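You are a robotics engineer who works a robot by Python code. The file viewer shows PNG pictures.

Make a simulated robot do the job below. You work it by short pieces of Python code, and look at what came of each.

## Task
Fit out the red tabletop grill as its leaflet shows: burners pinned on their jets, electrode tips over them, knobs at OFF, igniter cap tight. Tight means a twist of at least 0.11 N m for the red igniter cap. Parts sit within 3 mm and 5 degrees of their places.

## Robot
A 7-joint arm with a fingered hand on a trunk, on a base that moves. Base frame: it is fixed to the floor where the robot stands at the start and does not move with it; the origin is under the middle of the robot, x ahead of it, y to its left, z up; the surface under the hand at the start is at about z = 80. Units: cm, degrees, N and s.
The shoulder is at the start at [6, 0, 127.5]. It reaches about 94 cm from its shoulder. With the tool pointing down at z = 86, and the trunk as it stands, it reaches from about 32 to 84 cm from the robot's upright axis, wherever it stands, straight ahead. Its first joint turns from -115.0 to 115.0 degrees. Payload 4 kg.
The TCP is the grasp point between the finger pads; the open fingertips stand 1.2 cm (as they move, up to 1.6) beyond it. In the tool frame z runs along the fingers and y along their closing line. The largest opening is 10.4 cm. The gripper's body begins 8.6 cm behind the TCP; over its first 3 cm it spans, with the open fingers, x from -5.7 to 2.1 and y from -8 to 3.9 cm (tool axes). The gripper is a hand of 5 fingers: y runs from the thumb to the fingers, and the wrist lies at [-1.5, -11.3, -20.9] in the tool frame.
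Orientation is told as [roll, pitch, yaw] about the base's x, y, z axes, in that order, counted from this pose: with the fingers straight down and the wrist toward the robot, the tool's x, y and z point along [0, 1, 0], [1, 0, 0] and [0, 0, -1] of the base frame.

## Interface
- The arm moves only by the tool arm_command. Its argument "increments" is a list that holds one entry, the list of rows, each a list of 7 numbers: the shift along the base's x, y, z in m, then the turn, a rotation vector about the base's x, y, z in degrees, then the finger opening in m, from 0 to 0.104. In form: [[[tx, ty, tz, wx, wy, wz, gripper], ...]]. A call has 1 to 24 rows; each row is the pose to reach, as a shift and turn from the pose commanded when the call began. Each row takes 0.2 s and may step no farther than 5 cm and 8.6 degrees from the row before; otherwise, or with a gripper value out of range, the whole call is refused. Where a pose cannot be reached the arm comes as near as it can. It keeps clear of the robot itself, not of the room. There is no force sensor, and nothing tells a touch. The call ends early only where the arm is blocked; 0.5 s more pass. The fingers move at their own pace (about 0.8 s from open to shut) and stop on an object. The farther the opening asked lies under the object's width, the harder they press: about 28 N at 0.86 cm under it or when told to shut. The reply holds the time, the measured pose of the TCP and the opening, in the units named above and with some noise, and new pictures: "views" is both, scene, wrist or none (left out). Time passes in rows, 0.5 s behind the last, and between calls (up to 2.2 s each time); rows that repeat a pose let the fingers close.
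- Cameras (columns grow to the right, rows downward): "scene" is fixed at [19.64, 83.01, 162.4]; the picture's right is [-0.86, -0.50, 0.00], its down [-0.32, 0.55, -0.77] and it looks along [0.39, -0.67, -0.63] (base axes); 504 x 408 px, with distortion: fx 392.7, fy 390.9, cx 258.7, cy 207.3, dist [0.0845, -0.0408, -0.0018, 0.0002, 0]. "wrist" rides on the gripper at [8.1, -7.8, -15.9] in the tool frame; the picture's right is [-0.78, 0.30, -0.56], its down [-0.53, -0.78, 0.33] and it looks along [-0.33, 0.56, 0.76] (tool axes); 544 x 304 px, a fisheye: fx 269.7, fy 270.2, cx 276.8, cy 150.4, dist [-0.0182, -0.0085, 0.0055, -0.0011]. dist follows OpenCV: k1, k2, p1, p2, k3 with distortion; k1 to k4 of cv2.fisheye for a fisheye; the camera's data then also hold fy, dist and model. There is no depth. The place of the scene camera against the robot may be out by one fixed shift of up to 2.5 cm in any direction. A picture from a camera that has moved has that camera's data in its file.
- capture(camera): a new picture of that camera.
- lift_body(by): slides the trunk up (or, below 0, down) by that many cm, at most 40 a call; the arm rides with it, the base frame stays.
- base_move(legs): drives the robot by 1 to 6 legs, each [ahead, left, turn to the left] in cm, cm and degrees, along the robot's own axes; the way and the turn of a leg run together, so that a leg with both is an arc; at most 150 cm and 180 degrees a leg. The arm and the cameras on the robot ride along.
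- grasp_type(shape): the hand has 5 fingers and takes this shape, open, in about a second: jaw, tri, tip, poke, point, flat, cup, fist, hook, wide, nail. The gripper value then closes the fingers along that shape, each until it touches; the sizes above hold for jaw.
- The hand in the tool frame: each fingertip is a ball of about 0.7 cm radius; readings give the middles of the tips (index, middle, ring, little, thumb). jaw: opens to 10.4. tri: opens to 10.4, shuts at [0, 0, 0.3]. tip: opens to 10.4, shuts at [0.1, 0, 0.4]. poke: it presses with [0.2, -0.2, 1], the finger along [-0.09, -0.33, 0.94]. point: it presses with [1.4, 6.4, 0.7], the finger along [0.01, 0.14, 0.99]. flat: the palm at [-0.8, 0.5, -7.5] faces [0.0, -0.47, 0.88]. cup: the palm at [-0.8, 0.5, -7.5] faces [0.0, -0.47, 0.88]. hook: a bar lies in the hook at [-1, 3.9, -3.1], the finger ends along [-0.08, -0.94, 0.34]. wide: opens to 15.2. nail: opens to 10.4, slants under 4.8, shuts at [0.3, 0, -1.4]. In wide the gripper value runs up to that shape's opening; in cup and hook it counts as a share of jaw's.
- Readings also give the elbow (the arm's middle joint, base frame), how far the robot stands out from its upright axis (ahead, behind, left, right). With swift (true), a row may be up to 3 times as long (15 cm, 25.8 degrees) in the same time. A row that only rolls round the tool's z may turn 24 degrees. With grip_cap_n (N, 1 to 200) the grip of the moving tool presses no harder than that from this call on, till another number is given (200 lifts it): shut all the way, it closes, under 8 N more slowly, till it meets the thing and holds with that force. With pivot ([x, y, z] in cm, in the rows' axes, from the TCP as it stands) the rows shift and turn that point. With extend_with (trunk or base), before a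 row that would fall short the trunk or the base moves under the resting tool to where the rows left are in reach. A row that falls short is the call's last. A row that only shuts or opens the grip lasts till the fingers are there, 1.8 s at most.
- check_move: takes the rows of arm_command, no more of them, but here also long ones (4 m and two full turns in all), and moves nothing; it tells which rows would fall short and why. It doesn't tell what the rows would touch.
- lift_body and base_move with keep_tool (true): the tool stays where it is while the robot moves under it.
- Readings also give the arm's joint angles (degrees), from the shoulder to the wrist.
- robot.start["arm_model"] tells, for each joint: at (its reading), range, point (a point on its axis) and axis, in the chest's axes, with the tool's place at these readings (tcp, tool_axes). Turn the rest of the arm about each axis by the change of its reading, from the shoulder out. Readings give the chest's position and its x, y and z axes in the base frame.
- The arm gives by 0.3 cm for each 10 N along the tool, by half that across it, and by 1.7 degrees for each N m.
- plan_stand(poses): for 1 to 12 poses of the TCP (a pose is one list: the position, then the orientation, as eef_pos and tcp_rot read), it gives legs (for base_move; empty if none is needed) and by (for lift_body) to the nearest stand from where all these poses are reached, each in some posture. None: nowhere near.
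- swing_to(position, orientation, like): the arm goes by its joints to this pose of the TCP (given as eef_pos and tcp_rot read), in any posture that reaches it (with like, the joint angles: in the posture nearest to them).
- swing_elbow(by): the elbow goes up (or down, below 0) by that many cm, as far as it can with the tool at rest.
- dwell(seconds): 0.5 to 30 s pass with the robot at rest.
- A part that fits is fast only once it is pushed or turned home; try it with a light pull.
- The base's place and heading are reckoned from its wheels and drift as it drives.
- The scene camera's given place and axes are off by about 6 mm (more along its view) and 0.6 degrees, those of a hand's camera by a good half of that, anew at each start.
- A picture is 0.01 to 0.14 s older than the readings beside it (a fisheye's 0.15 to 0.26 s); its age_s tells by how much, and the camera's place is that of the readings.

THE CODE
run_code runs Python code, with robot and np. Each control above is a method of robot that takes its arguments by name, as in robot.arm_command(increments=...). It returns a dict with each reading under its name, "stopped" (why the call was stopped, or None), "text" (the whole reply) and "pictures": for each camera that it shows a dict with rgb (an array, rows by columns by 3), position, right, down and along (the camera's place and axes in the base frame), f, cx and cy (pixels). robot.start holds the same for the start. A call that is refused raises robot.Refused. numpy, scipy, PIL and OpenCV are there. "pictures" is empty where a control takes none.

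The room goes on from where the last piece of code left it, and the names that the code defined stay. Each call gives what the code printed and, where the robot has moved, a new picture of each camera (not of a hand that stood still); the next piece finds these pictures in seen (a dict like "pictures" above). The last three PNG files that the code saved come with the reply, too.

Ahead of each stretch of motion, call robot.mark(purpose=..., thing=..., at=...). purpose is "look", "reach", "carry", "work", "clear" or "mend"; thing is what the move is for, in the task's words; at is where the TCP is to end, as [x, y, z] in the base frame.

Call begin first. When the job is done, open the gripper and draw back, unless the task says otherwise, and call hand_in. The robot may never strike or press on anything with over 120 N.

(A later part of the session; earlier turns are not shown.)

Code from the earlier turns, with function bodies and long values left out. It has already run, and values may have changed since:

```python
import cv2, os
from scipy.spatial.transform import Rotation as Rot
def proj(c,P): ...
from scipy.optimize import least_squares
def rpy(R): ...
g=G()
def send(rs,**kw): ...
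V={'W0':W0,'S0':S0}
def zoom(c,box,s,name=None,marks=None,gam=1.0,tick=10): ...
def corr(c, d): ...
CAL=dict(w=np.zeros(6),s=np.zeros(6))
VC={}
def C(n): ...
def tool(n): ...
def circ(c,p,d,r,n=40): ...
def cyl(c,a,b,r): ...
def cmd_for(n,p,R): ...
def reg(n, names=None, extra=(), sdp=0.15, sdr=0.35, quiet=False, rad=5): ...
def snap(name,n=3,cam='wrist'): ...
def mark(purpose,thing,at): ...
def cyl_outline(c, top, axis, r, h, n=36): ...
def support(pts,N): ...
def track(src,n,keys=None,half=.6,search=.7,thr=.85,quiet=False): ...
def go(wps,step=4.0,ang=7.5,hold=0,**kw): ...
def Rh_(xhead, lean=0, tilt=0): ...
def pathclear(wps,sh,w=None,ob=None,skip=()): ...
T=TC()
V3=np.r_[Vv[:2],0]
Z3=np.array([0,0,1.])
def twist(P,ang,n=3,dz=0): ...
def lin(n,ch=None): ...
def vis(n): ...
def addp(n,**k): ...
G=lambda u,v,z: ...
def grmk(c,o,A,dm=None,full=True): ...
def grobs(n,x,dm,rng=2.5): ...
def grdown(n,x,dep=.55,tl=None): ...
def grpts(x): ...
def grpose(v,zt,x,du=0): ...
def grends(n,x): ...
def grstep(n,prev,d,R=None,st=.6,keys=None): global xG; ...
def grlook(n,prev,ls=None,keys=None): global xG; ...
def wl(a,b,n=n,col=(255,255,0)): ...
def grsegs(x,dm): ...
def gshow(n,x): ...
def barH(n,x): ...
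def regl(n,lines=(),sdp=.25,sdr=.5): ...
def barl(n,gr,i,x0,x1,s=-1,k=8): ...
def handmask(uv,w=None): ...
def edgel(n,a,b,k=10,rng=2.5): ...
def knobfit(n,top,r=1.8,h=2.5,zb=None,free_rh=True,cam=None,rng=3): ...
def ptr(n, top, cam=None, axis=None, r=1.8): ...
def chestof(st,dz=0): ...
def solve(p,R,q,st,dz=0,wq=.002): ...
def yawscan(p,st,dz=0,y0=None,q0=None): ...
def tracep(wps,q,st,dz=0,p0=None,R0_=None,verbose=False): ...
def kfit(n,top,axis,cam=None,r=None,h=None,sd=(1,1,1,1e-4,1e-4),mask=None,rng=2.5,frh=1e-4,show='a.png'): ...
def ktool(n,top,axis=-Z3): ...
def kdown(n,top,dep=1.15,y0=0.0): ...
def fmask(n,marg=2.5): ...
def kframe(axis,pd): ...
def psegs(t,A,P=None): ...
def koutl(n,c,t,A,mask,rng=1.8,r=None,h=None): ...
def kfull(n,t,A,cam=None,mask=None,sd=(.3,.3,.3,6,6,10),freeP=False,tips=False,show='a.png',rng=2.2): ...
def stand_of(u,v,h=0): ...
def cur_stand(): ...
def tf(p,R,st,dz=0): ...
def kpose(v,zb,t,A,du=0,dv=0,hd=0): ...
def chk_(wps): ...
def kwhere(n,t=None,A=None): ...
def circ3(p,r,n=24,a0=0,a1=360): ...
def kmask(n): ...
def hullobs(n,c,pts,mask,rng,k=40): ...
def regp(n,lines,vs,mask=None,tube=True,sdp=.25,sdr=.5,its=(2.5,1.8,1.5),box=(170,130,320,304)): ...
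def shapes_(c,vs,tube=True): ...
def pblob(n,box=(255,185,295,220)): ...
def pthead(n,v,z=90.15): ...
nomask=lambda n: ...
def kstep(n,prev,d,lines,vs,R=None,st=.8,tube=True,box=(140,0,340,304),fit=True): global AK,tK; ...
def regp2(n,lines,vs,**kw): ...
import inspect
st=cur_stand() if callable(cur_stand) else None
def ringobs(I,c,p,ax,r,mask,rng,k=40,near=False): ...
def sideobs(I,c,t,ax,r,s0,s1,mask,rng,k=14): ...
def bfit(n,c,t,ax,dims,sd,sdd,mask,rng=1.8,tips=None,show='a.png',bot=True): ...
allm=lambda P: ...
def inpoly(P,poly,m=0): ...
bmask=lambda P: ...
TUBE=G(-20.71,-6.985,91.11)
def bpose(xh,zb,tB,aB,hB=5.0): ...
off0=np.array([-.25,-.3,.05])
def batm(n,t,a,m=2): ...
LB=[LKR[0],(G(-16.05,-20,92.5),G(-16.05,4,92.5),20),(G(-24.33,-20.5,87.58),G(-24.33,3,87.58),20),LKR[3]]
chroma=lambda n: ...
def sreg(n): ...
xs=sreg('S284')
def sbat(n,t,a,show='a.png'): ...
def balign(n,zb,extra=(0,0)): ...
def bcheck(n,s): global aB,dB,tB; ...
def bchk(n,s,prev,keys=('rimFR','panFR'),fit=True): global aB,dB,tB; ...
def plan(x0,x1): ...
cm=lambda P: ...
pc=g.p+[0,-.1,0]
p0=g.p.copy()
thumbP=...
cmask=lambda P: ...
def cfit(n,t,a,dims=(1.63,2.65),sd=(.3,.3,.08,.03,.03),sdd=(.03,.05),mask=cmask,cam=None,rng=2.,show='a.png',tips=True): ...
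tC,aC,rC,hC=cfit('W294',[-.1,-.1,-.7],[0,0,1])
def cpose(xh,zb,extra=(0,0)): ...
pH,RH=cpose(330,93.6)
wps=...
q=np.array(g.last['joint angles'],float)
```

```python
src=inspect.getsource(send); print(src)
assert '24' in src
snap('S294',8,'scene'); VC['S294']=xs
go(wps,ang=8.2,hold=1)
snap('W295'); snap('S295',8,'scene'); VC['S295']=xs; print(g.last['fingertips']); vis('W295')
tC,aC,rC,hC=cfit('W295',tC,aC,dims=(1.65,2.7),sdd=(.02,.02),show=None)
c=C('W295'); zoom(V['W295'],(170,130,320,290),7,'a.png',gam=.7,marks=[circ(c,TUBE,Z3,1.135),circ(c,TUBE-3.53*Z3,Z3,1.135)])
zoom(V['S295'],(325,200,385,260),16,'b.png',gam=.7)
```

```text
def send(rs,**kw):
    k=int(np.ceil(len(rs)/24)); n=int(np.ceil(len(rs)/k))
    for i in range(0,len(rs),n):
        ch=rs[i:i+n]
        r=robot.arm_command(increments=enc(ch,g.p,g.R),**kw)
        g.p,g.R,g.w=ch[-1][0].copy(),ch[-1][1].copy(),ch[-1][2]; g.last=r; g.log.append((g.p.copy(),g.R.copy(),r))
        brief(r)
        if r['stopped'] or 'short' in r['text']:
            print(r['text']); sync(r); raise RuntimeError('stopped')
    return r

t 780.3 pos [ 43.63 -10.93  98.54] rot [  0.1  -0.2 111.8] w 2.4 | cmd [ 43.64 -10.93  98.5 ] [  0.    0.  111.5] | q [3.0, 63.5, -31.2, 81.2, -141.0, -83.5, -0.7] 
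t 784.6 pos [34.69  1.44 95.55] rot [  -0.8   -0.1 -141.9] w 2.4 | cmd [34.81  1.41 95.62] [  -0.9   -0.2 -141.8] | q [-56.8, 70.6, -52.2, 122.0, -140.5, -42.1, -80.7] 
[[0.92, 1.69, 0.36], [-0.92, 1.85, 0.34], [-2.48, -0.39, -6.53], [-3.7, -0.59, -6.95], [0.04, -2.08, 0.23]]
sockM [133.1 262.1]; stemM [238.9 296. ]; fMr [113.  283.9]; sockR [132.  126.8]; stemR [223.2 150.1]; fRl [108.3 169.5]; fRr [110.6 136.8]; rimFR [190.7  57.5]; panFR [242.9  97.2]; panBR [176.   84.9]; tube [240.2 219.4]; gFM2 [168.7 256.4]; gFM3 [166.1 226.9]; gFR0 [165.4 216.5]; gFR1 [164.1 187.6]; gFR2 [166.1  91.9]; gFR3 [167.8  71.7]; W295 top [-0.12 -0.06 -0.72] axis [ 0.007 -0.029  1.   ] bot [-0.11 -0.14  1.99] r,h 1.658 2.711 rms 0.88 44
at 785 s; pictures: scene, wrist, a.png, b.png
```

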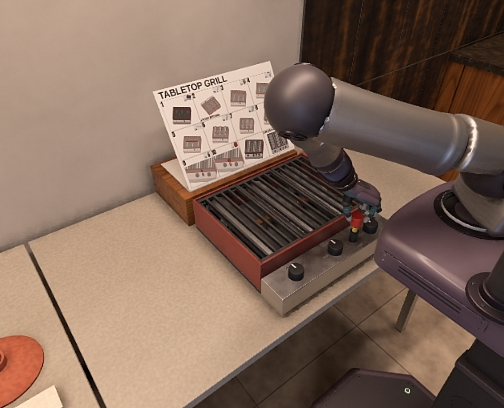

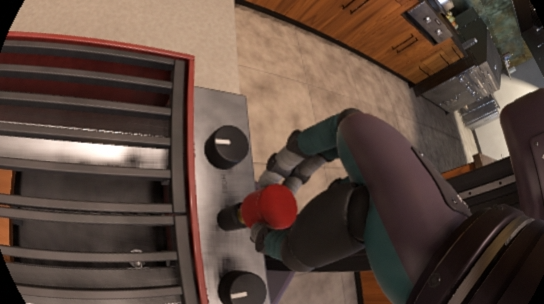

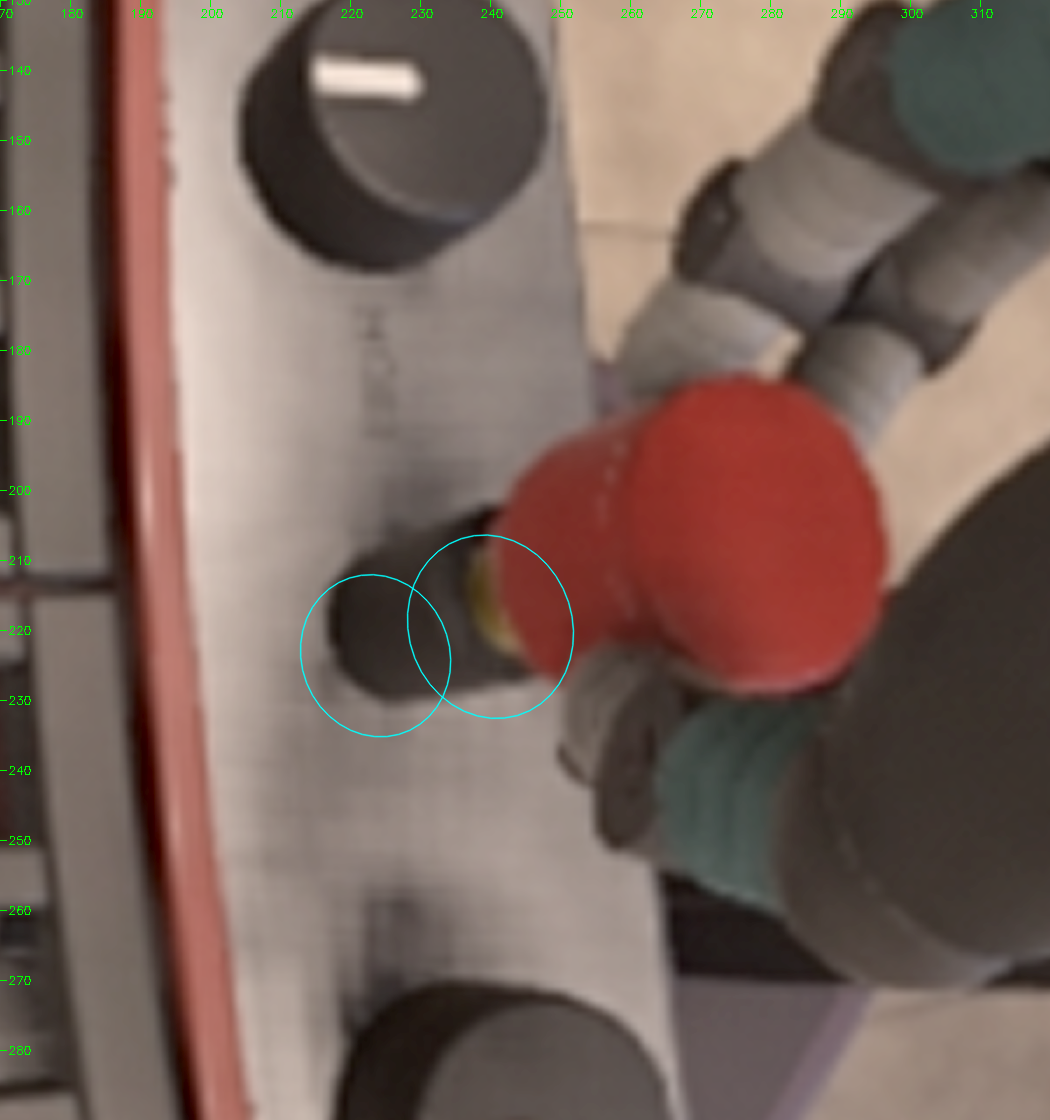

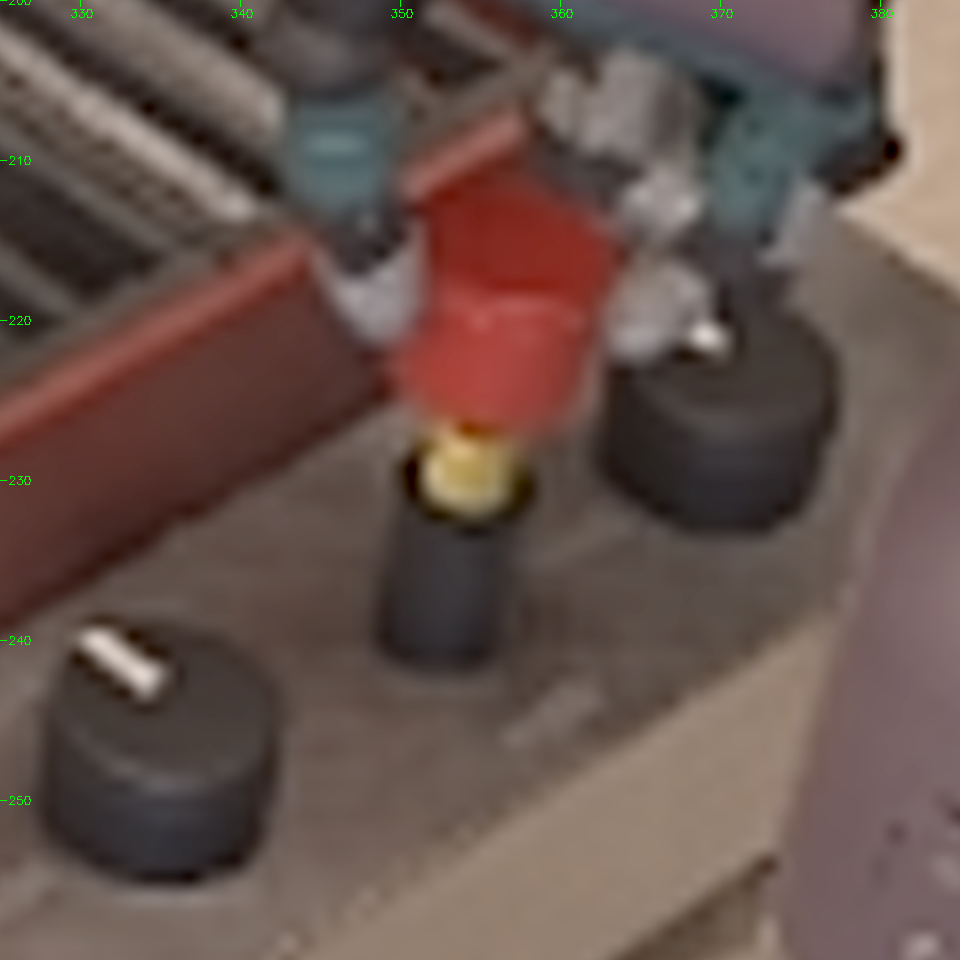

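```python
zoom(V['W295'],(175,40,265,115),12,'a.png',gam=.8)
tC,aC,rC,hC=cfit('W295',tC,aC,dims=(1.65,2.7),sdd=(.02,.02),show='b.png')
```

```text
W295 top [-0.12 -0.05 -0.7 ] axis [ 0.    -0.031  1.   ] bot [-0.12 -0.13  2.01] r,h 1.663 2.709 rms 0.75 43
at 785 s; pictures: a.png, b.png
```

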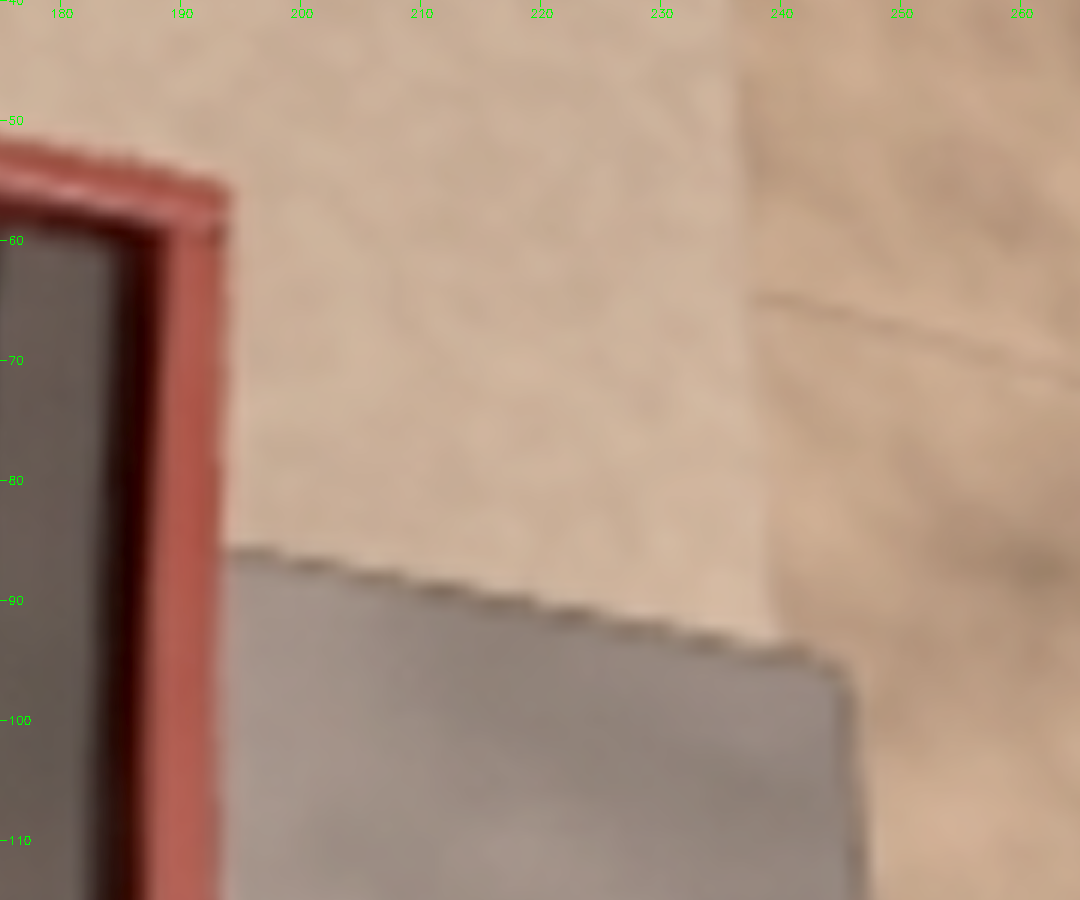

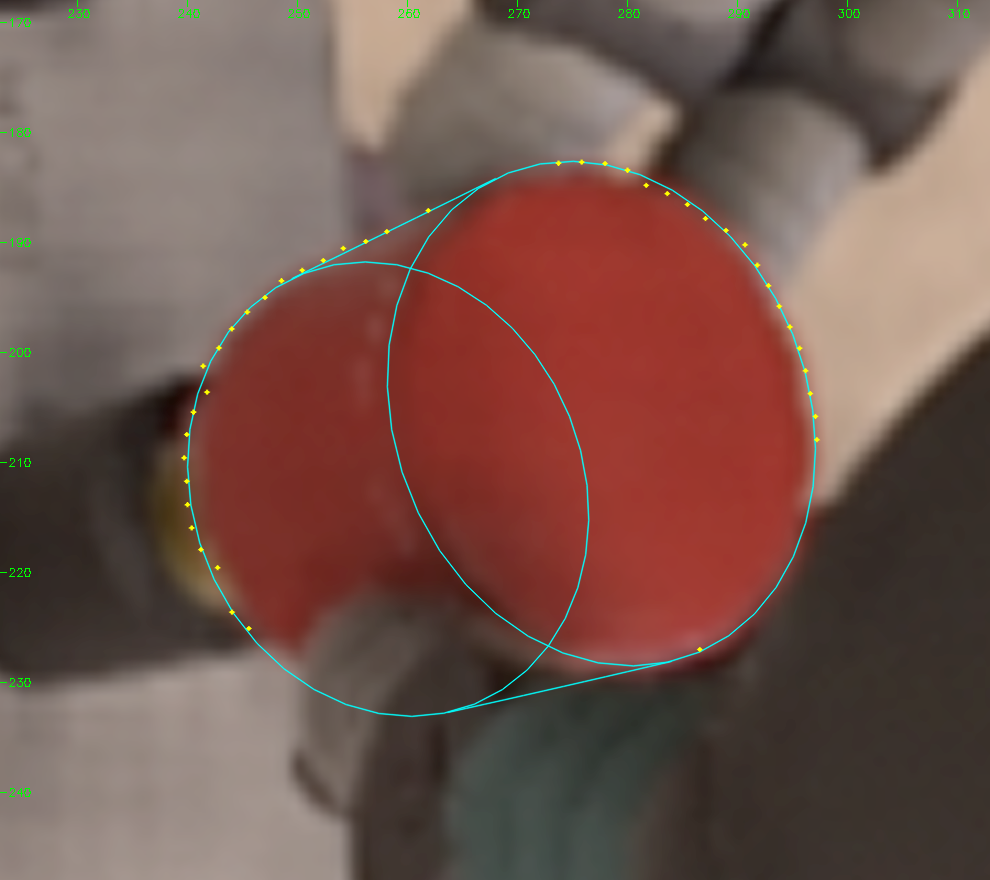

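```python
shapes0=shapes_
def shapes_(c,vs,tube=True):
    S={}
    for v in vs: S['knob%d'%v]=np.vstack([circ(c,G(-20.67,v,z),Z3,1.985,60) for z in(87.62,89.96)])
    if tube: S['tube']=np.vstack([circ(c,G(-20.71,-6.985,z),Z3,1.135,40) for z in(87.58,91.11)])
    return S
lin0=lin
def redim(n):
    a=V[n]['rgb'].astype(float)/255; d=a[...,0]-1.0*a[...,1]; return np.dstack([d,d,d])
def cfitr(n,*a,**k):
    global lin
    lin=redim
    try: return cfit(n,*a,**k)
    finally: lin=lin0
for n in('W294','W295'): tC,aC,rC,hC=cfitr(n,[-.1,-.1,-.72],[0,0,1],dims=(1.62,2.65),sdd=(.03,.05),show='a.png')
def capm(n,m=2):
    h_=cv2.convexHull(cyl_outline(T,tC,aC,1.66,2.7).astype(np.float32))[:,0]; nm_=nomask(n)
    return lambda P:nm_(P)&~inpoly(P,h_,m)
addp('W295',rimFR=(194.5,55.3,.5),panFR=(246.3,95.0,.5)); VC['W295']=np.zeros(6)
base=corr(V['W295'],CAL['w'])
reg('W295',extra=[(G(-20.71,-6.985,87.58),np.array([226.7,218.4]))],sdp=.4,sdr=.5)
regp('W295',LB,[-13.98,0],mask=capm('W295'),its=(2.,1.8,1.5),box=(150,40,320,304),sdp=.4)
p_,R_=tool('W295'); print('bot',(p_+R_@(tC+hC*aC)-TUBE).round(2),'axis',(R_@aC).round(3))
```

```text
W294 top [-0.11 -0.09 -0.74] axis [ 0.011 -0.008  1.   ] bot [-0.08 -0.11  1.96] r,h 1.618 2.696 rms 0.41 53
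W295 top [-0.17 -0.06 -0.69] axis [ 0.026 -0.017  1.   ] bot [-0.1  -0.11  2.01] r,h 1.628 2.698 rms 0.78 51
W295 reg [-0.    0.32 -0.45 -0.12 -0.51 -0.1 ] res {'rimFR': [0.3, -0.0], 'panFR': [-0.4, -0.2], 2: [0.0, 0.2]} offs [-0.26 -0.46 -0.09] [-0.09  0.56 -0.07]
W295 reg [-0.21  0.3  -0.34 -0.13 -0.14  0.03] [[0.2, -0.3], [-0.6, -0.2]] [(12, 0.0, 0.1), (16, -0.1, 0.2), (9, -0.2, 0.4), (5, 0.2, 0.1), (36, 0.1, 0.3), (11, 0.1, 0.1), (22, -0.3, 0.2)] offs [-0.26 -0.39  0.05] [-0.12  0.24  0.15]
bot [0.01 0.12 2.46] axis [ 0.023  0.002 -1.   ]
at 785 s; pictures: a.png, b.png
```

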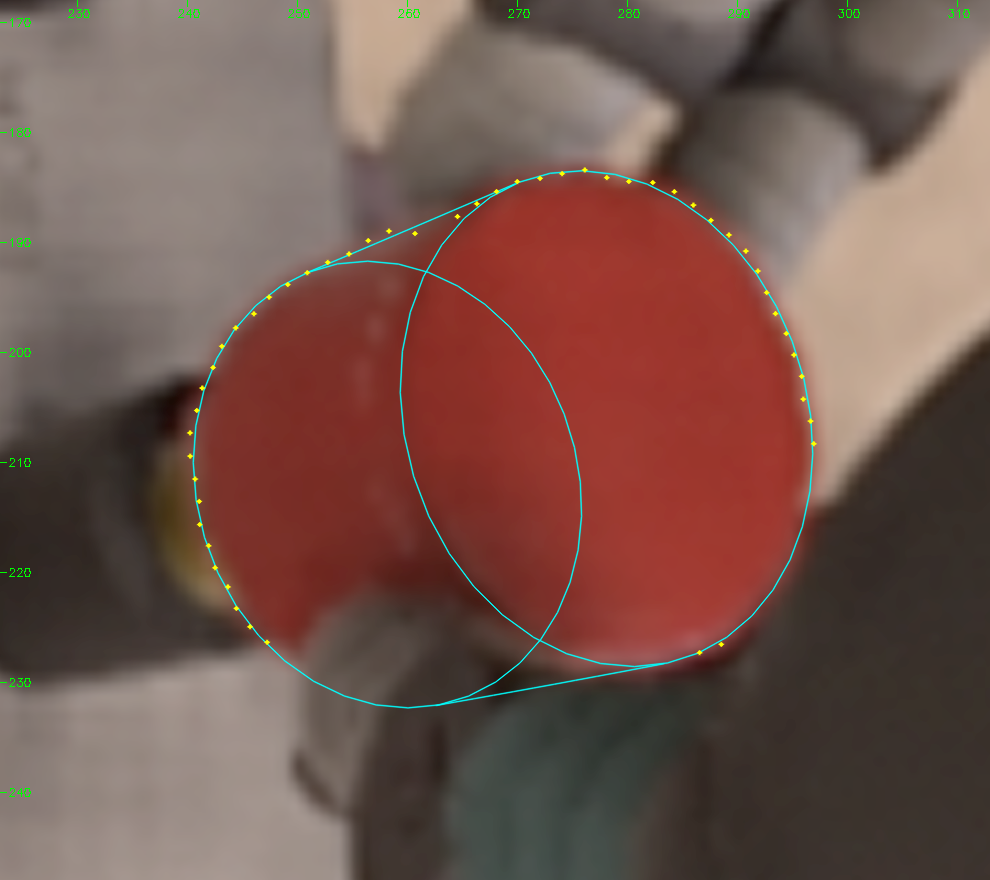

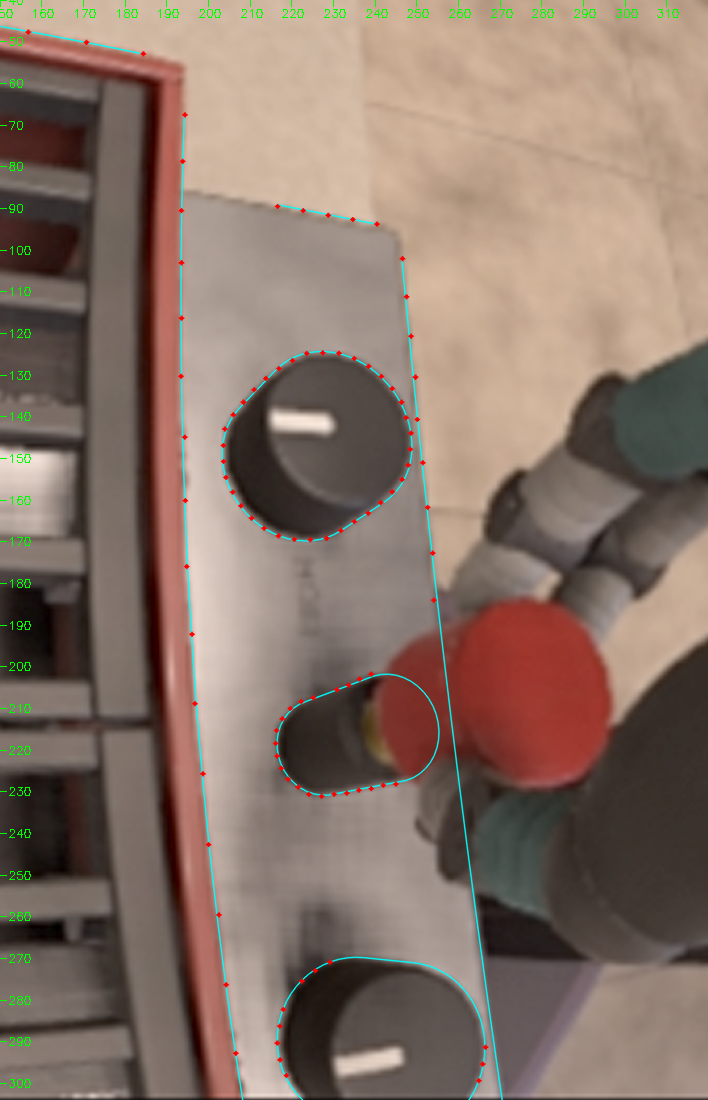

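```python
tC=np.array([-.13,-.08,-.72]); aC=np.array([.012,-.01,1.]); hC=2.7; rC=1.62
print('bot',(p_+R_@(tC+hC*aC)-TUBE).round(2),'axis',(R_@aC).round(3))
def calign(n,zb,extra=(0,0)):
    p_,R_=tool(n); a=R_@aC; Rn=Rot.from_rotvec(np.cross(a,-Z3)).as_matrix()@R_
    pn=TUBE+zb*Z3+np.r_[extra,0]-Rn@(tC+hC*aC); return cmd_for(n,pn,Rn)
pc,Rc=calign('W295',.3); print(pc,rpy(Rc))
go([(pc+[0,0,1.6],Rc,0.),(pc,Rc,0.)],step=.6,hold=1)
def cchk(n,prev,s=None,keys=('rimFR','panFR'),lines=None,vs=(-13.98,0),fit=True):
    VC[n]=VC[prev].copy(); track(prev,n,keys=keys)
    regp(n,lines or LB,list(vs),mask=capm(n),its=(2.,1.8,1.5),box=(150,40,320,304),sdp=.4)
    t,a=tC,aC
    if fit: t,a,_,_=cfitr(n,tC,aC,dims=(1.62,2.7),sdd=(.01,.01),show='c.png')
    p_,R_=tool(n); print('bot',(p_+R_@(t+hC*a)-TUBE).round(2),'top z',round((p_+R_@t)[2],2),'axis',(R_@a).round(3),'tips',np.array(V[n]['rd']['fingertips'])[[0,1,4]].tolist())
    if s:
        c=C(s); zoom(V[s],(338,208,372,246),26,'a.png',gam=.7,tick=5,marks=cyl(c,p_+R_@t,p_+R_@(t+hC*a),1.62)+cyl(c,TUBE,TUBE-3.53*Z3,1.135))
snap('W296'); snap('S296',8,'scene'); VC['S296']=xs
cchk('W296','W295','S296')
```

```text
bot [0.01 0.11 2.49] axis [ 0.008  0.009 -1.   ]
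[34.817  1.313 93.436] [  -0.745   -0.838 -141.829]
t 786.1 pos [34.67  1.31 93.48] rot [  -1.    -0.7 -142. ] w 2.4 | cmd [34.82  1.31 93.44] [  -0.7   -0.8 -141.8] | q [-55.5, 73.7, -49.5, 120.2, -139.0, -40.7, -80.0] 
tracked {'rimFR': 0.99, 'panFR': 0.86}
W296 reg [-0.08  0.31 -0.04  0.04 -0.47  0.1 ] [[0.3, -0.1], [-0.1, -0.7]] [(12, -0.0, 0.1), (15, -0.1, 0.2), (7, -0.2, 0.2), (5, 0.1, 0.1), (36, 0.0, 0.3), (3, 0.1, 0.1), (16, -0.4, 0.4)] offs [-0.17 -0.27  0.01] [-0.07  0.3   0.04]
W296 top [-0.18 -0.06 -0.7 ] axis [ 0.033 -0.021  0.999] bot [-0.09 -0.12  2.  ] r,h 1.623 2.701 rms 0.74 52
bot [-0.08 -0.12  0.31] top z 94.12 axis [ 0.023 -0.011 -1.   ] tips [[0.92, 1.69, 0.36], [-0.92, 1.85, 0.34], [0.04, -2.08, 0.23]]
at 786 s; pictures: scene, wrist, b.png, c.png, a.png
```

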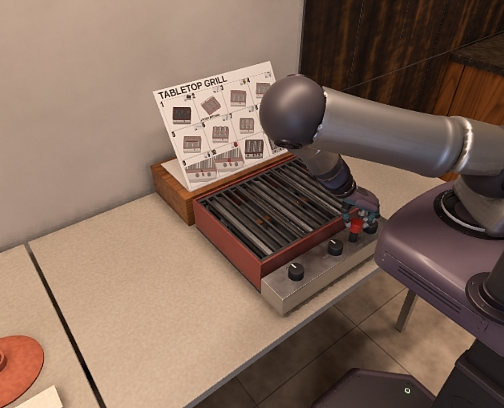

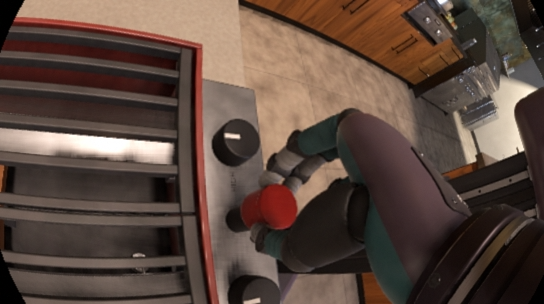

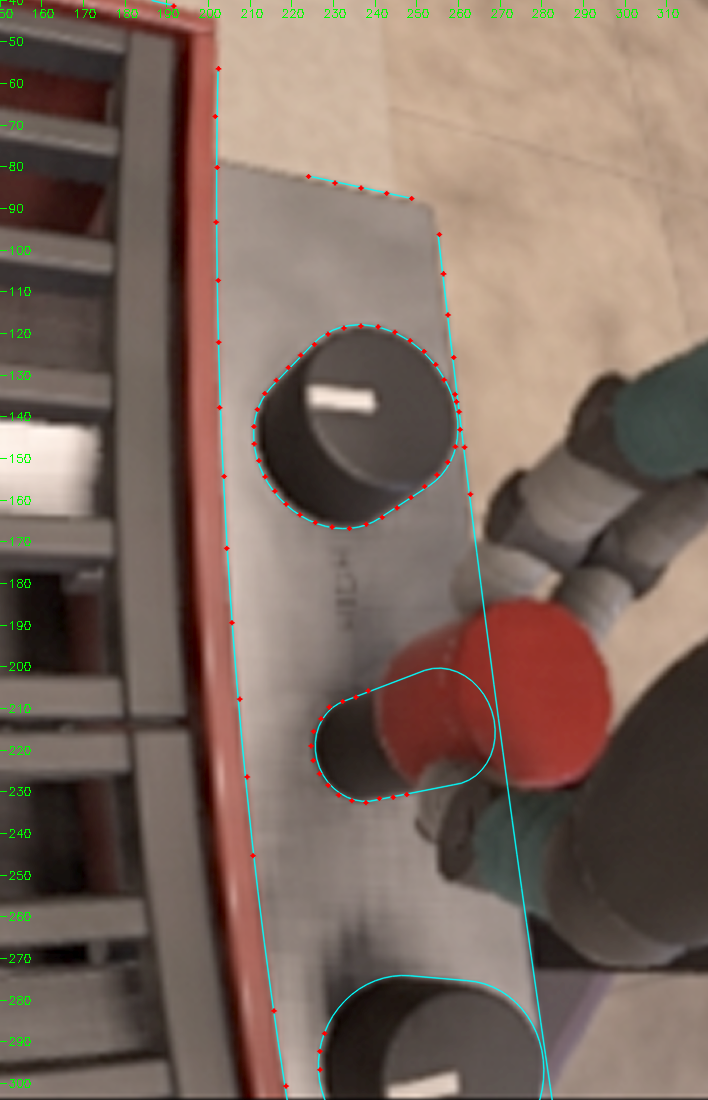

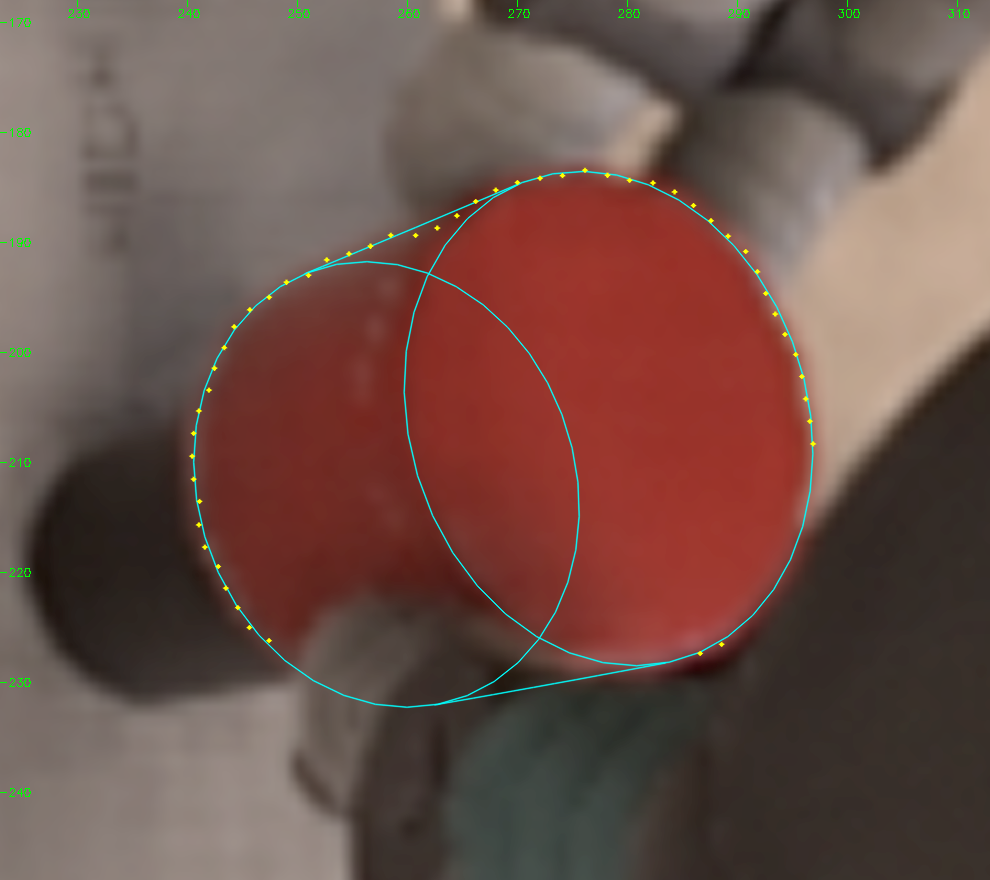

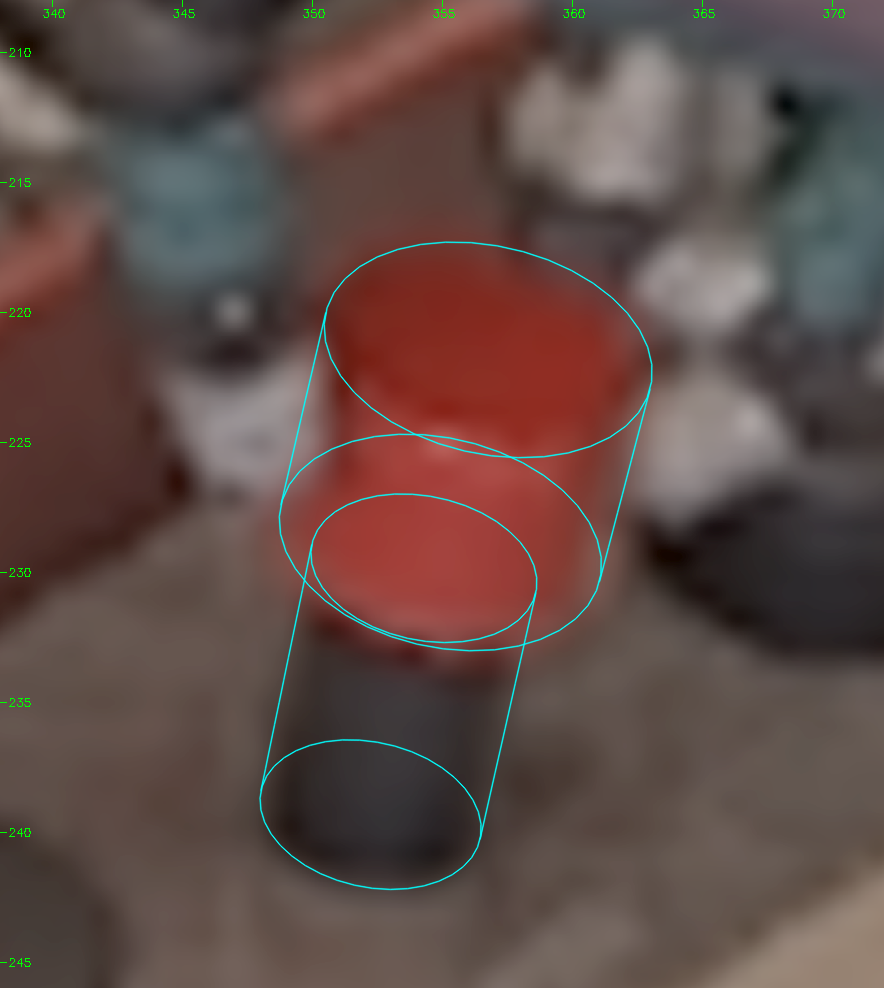

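```python
p0=g.p.copy()
go([(p0+[.08,.13,-.05],None,0.),(p0+[.08,.13,-.35],None,0.),(p0+[.08,.13,-.7],None,0.)],hold=1)
snap('W297'); snap('S297',8,'scene'); VC['S297']=xs
cchk('W297','W296','S297')
```

```text
t 787.2 pos [34.66  1.42 92.85] rot [  -1.    -0.7 -142. ] w 2.4 | cmd [34.9   1.44 92.74] [  -0.7   -0.8 -141.8] | q [-55.5, 74.4, -48.9, 119.6, -138.7, -40.7, -79.4] 
tracked {'rimFR': 0.99}
W297 reg [-0.14  0.33 -0.29  0.06 -0.43  0.21] [[0.3, -0.1]] [(12, -0.0, 0.1), (16, 0.0, 0.2), (7, -0.2, 0.2), (5, 0.2, 0.2), (34, -0.0, 0.3), (4, 0.2, 0.0), (13, -0.4, 0.2)] offs [-0.21 -0.34 -0.14] [ 0.03  0.27 -0.01]
W297 top [-0.14 -0.1  -0.73] axis [ 0.022 -0.006  1.   ] bot [-0.08 -0.11  1.96] r,h 1.624 2.699 rms 0.72 50
bot [ 0.05  0.07 -0.2 ] top z 93.61 axis [ 0.003 -0.013 -1.   ] tips [[0.87, 1.63, 0.42], [-0.84, 1.83, 0.27], [0.06, -2.15, 0.31]]
at 787 s; pictures: scene, wrist, b.png, c.png, a.png
```

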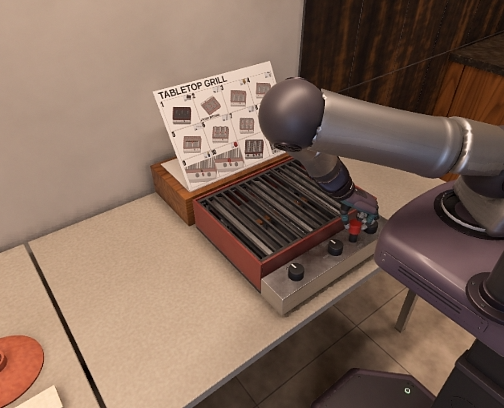

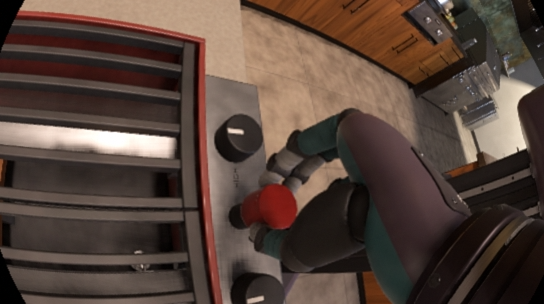

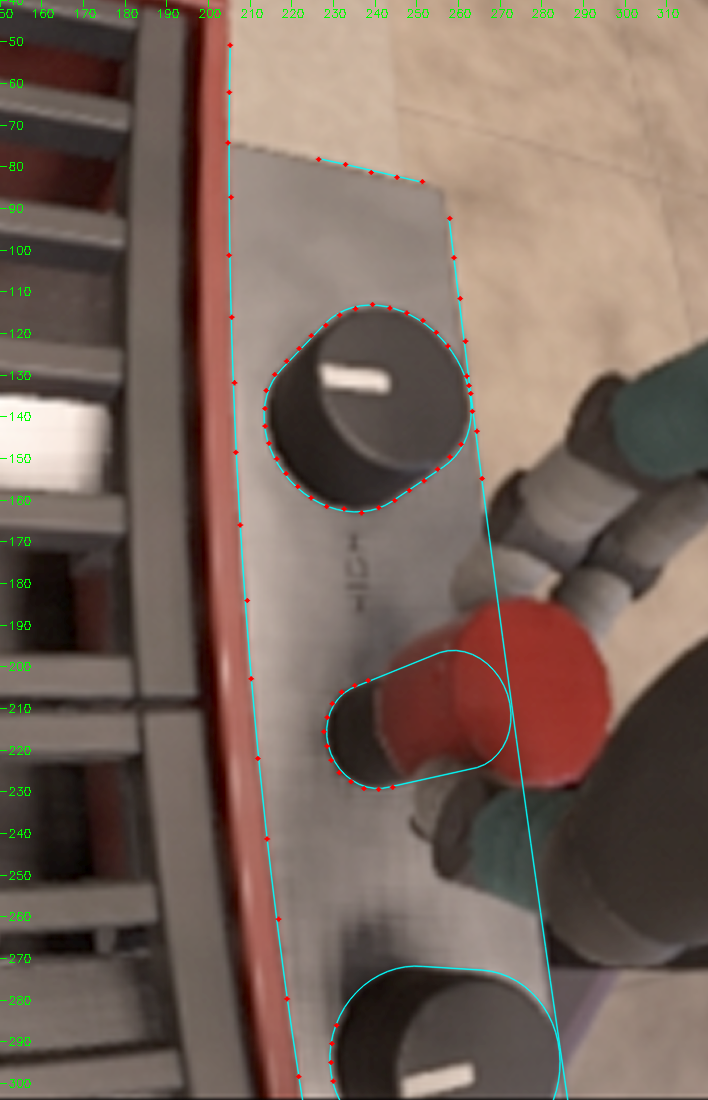

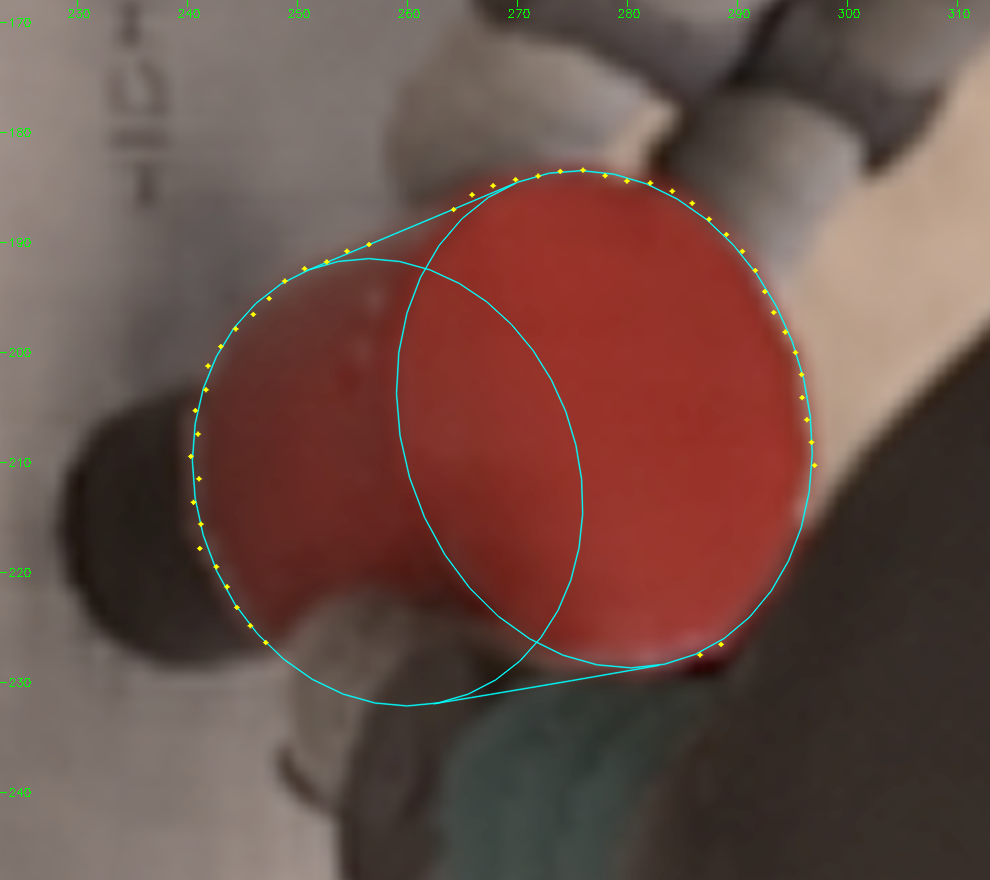

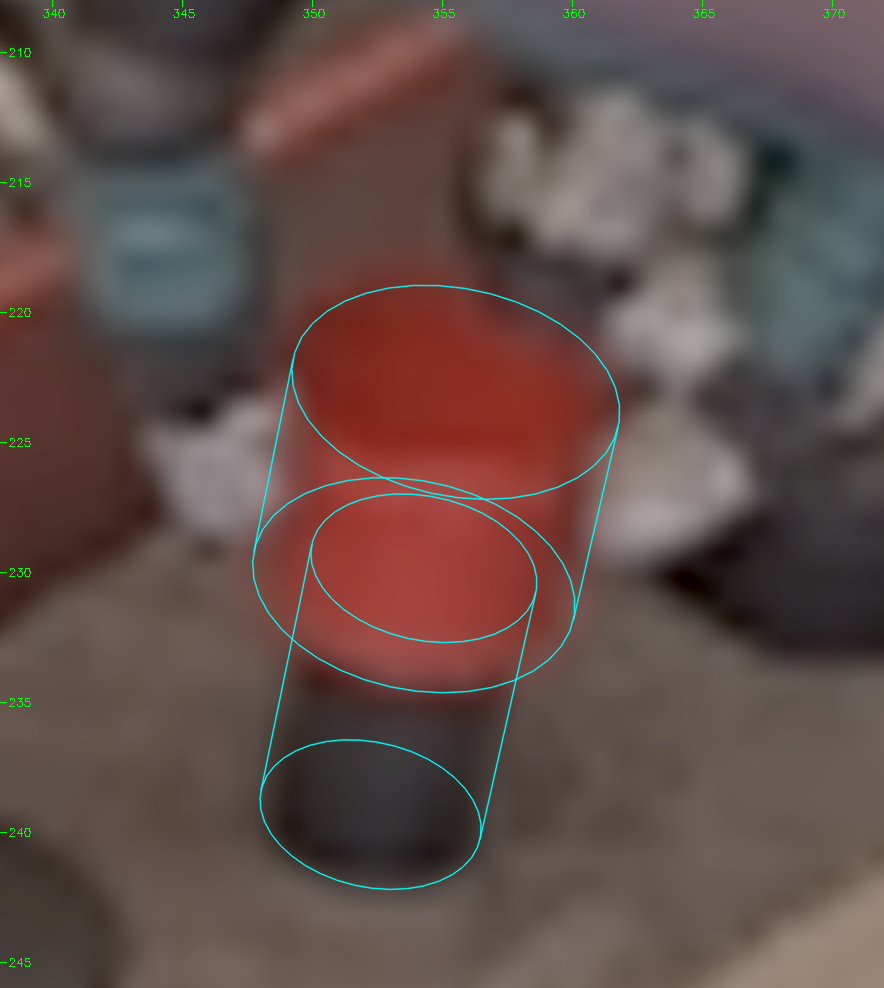

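```python
mark('work','red igniter cap',g.p+[0,0,-.3])
g.xh=330
def screw(da,dz,sh=(0,0),hold=1,ang=8.,**kw):
    P=g.p+g.R@(tC+aC*1.1); n_=max(1,int(np.ceil(abs(da)/ang)))
    w_=twist(P,-da,n_,dz); w_=[(p+np.r_[sh,0]*min(1,(i+1)/2),R,0.) for i,(p,R,_) in enumerate(w_)]
    r=go(w_,ang=8.4,hold=hold,**kw); g.xh-=da; print('xh',g.xh,'tips',np.array(r['fingertips'])[[0,1,4]].tolist(),'pos-cmd',(np.array(r['eef_pos'])-g.p).round(2)); return r
screw(72,-.08,sh=(-.03,-.05))
snap('W298'); snap('S298',8,'scene'); VC['S298']=xs; vis('W298')
t,a,_,_=cfitr('W298',tC,aC,dims=(1.62,2.7),sdd=(.01,.01),show='c.png')
zoom(V['S298'],(338,208,372,246),26,'a.png',gam=.7,tick=5,marks=cyl(C('S298'),np.r_[TUBE[:2],93.61],np.r_[TUBE[:2],90.91],1.62))
```

```text
t 790.0 pos [34.7  1.4 92.7] rot [ -0.6  -0.9 146.4] w 2.32 | cmd [34.72  1.49 92.66] [ -0.7  -0.8 146.2] | q [-32.9, 76.8, -51.2, 107.5, -124.2, -75.3, -41.7] 
xh 258 tips [[0.88, 1.77, 0.39], [-0.75, 1.82, 0.46], [0.06, -2.12, 0.27]] pos-cmd [ 0.29 -0.03  0.04]
stemL [390.1 254.9]; stemM [312.9 238.5]; sockR [ 99.2 285.9]; stemR [170.6 195.4]; rimFR [ 48.1 211. ]; panFR [ 99.1 124.1]; panBR [ 61.9 220.7]; tube [263.8 217.6]; gFL2 [381.6 303.1]; gFL3 [370.  303.7]; gFM0 [365.5 303.9]; gFM2 [280.2 302.2]; gFM3 [255.2 299.8]; gFR0 [245.6 298.6]; gFR1 [216.7 294.3]; gFR2 [ 91.2 260.3]; gFR3 [ 58.8 246.9]; W298 top [-0.09 -0.08 -0.73] axis [ 0.008 -0.005  1.   ] bot [-0.07 -0.09  1.96] r,h 1.621 2.7 rms 0.71 54
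at 790 s; pictures: scene, wrist, c.png, a.png
```

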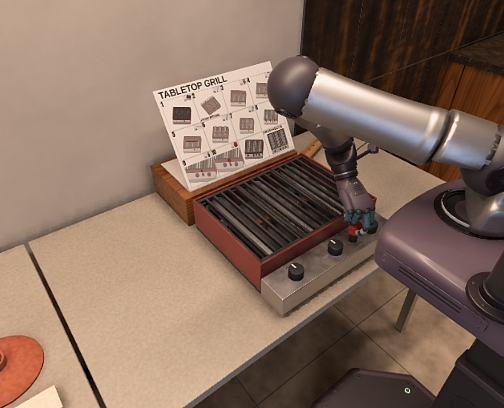

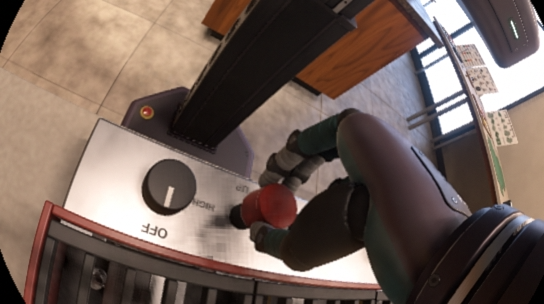

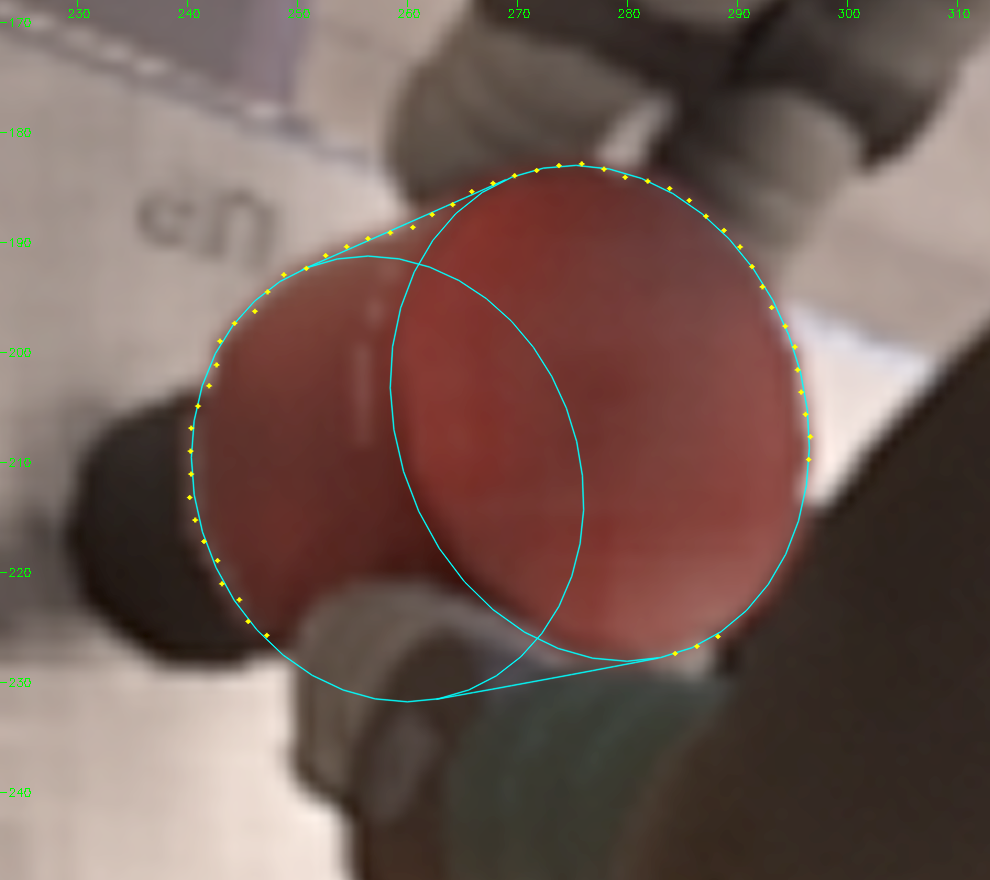

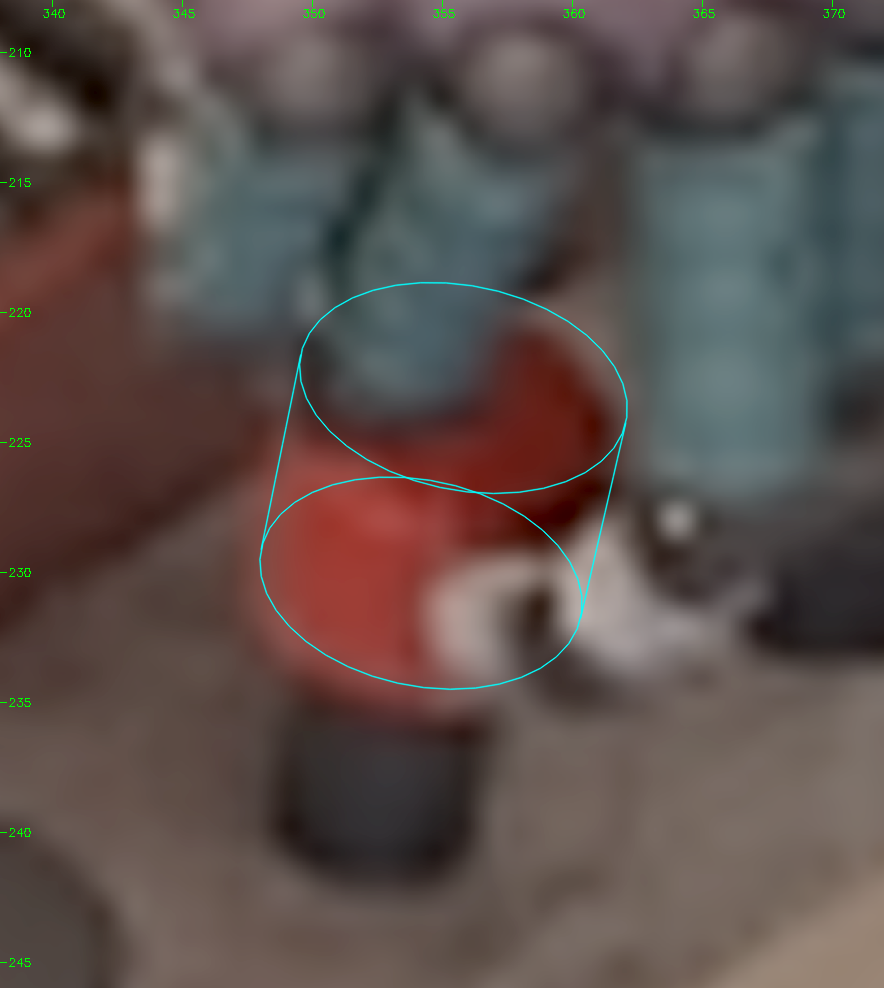

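```python
zoom(V['W298'],(30,105,130,225),9,'a.png',gam=.8)
```

```text
at 790 s; pictures: a.png
```

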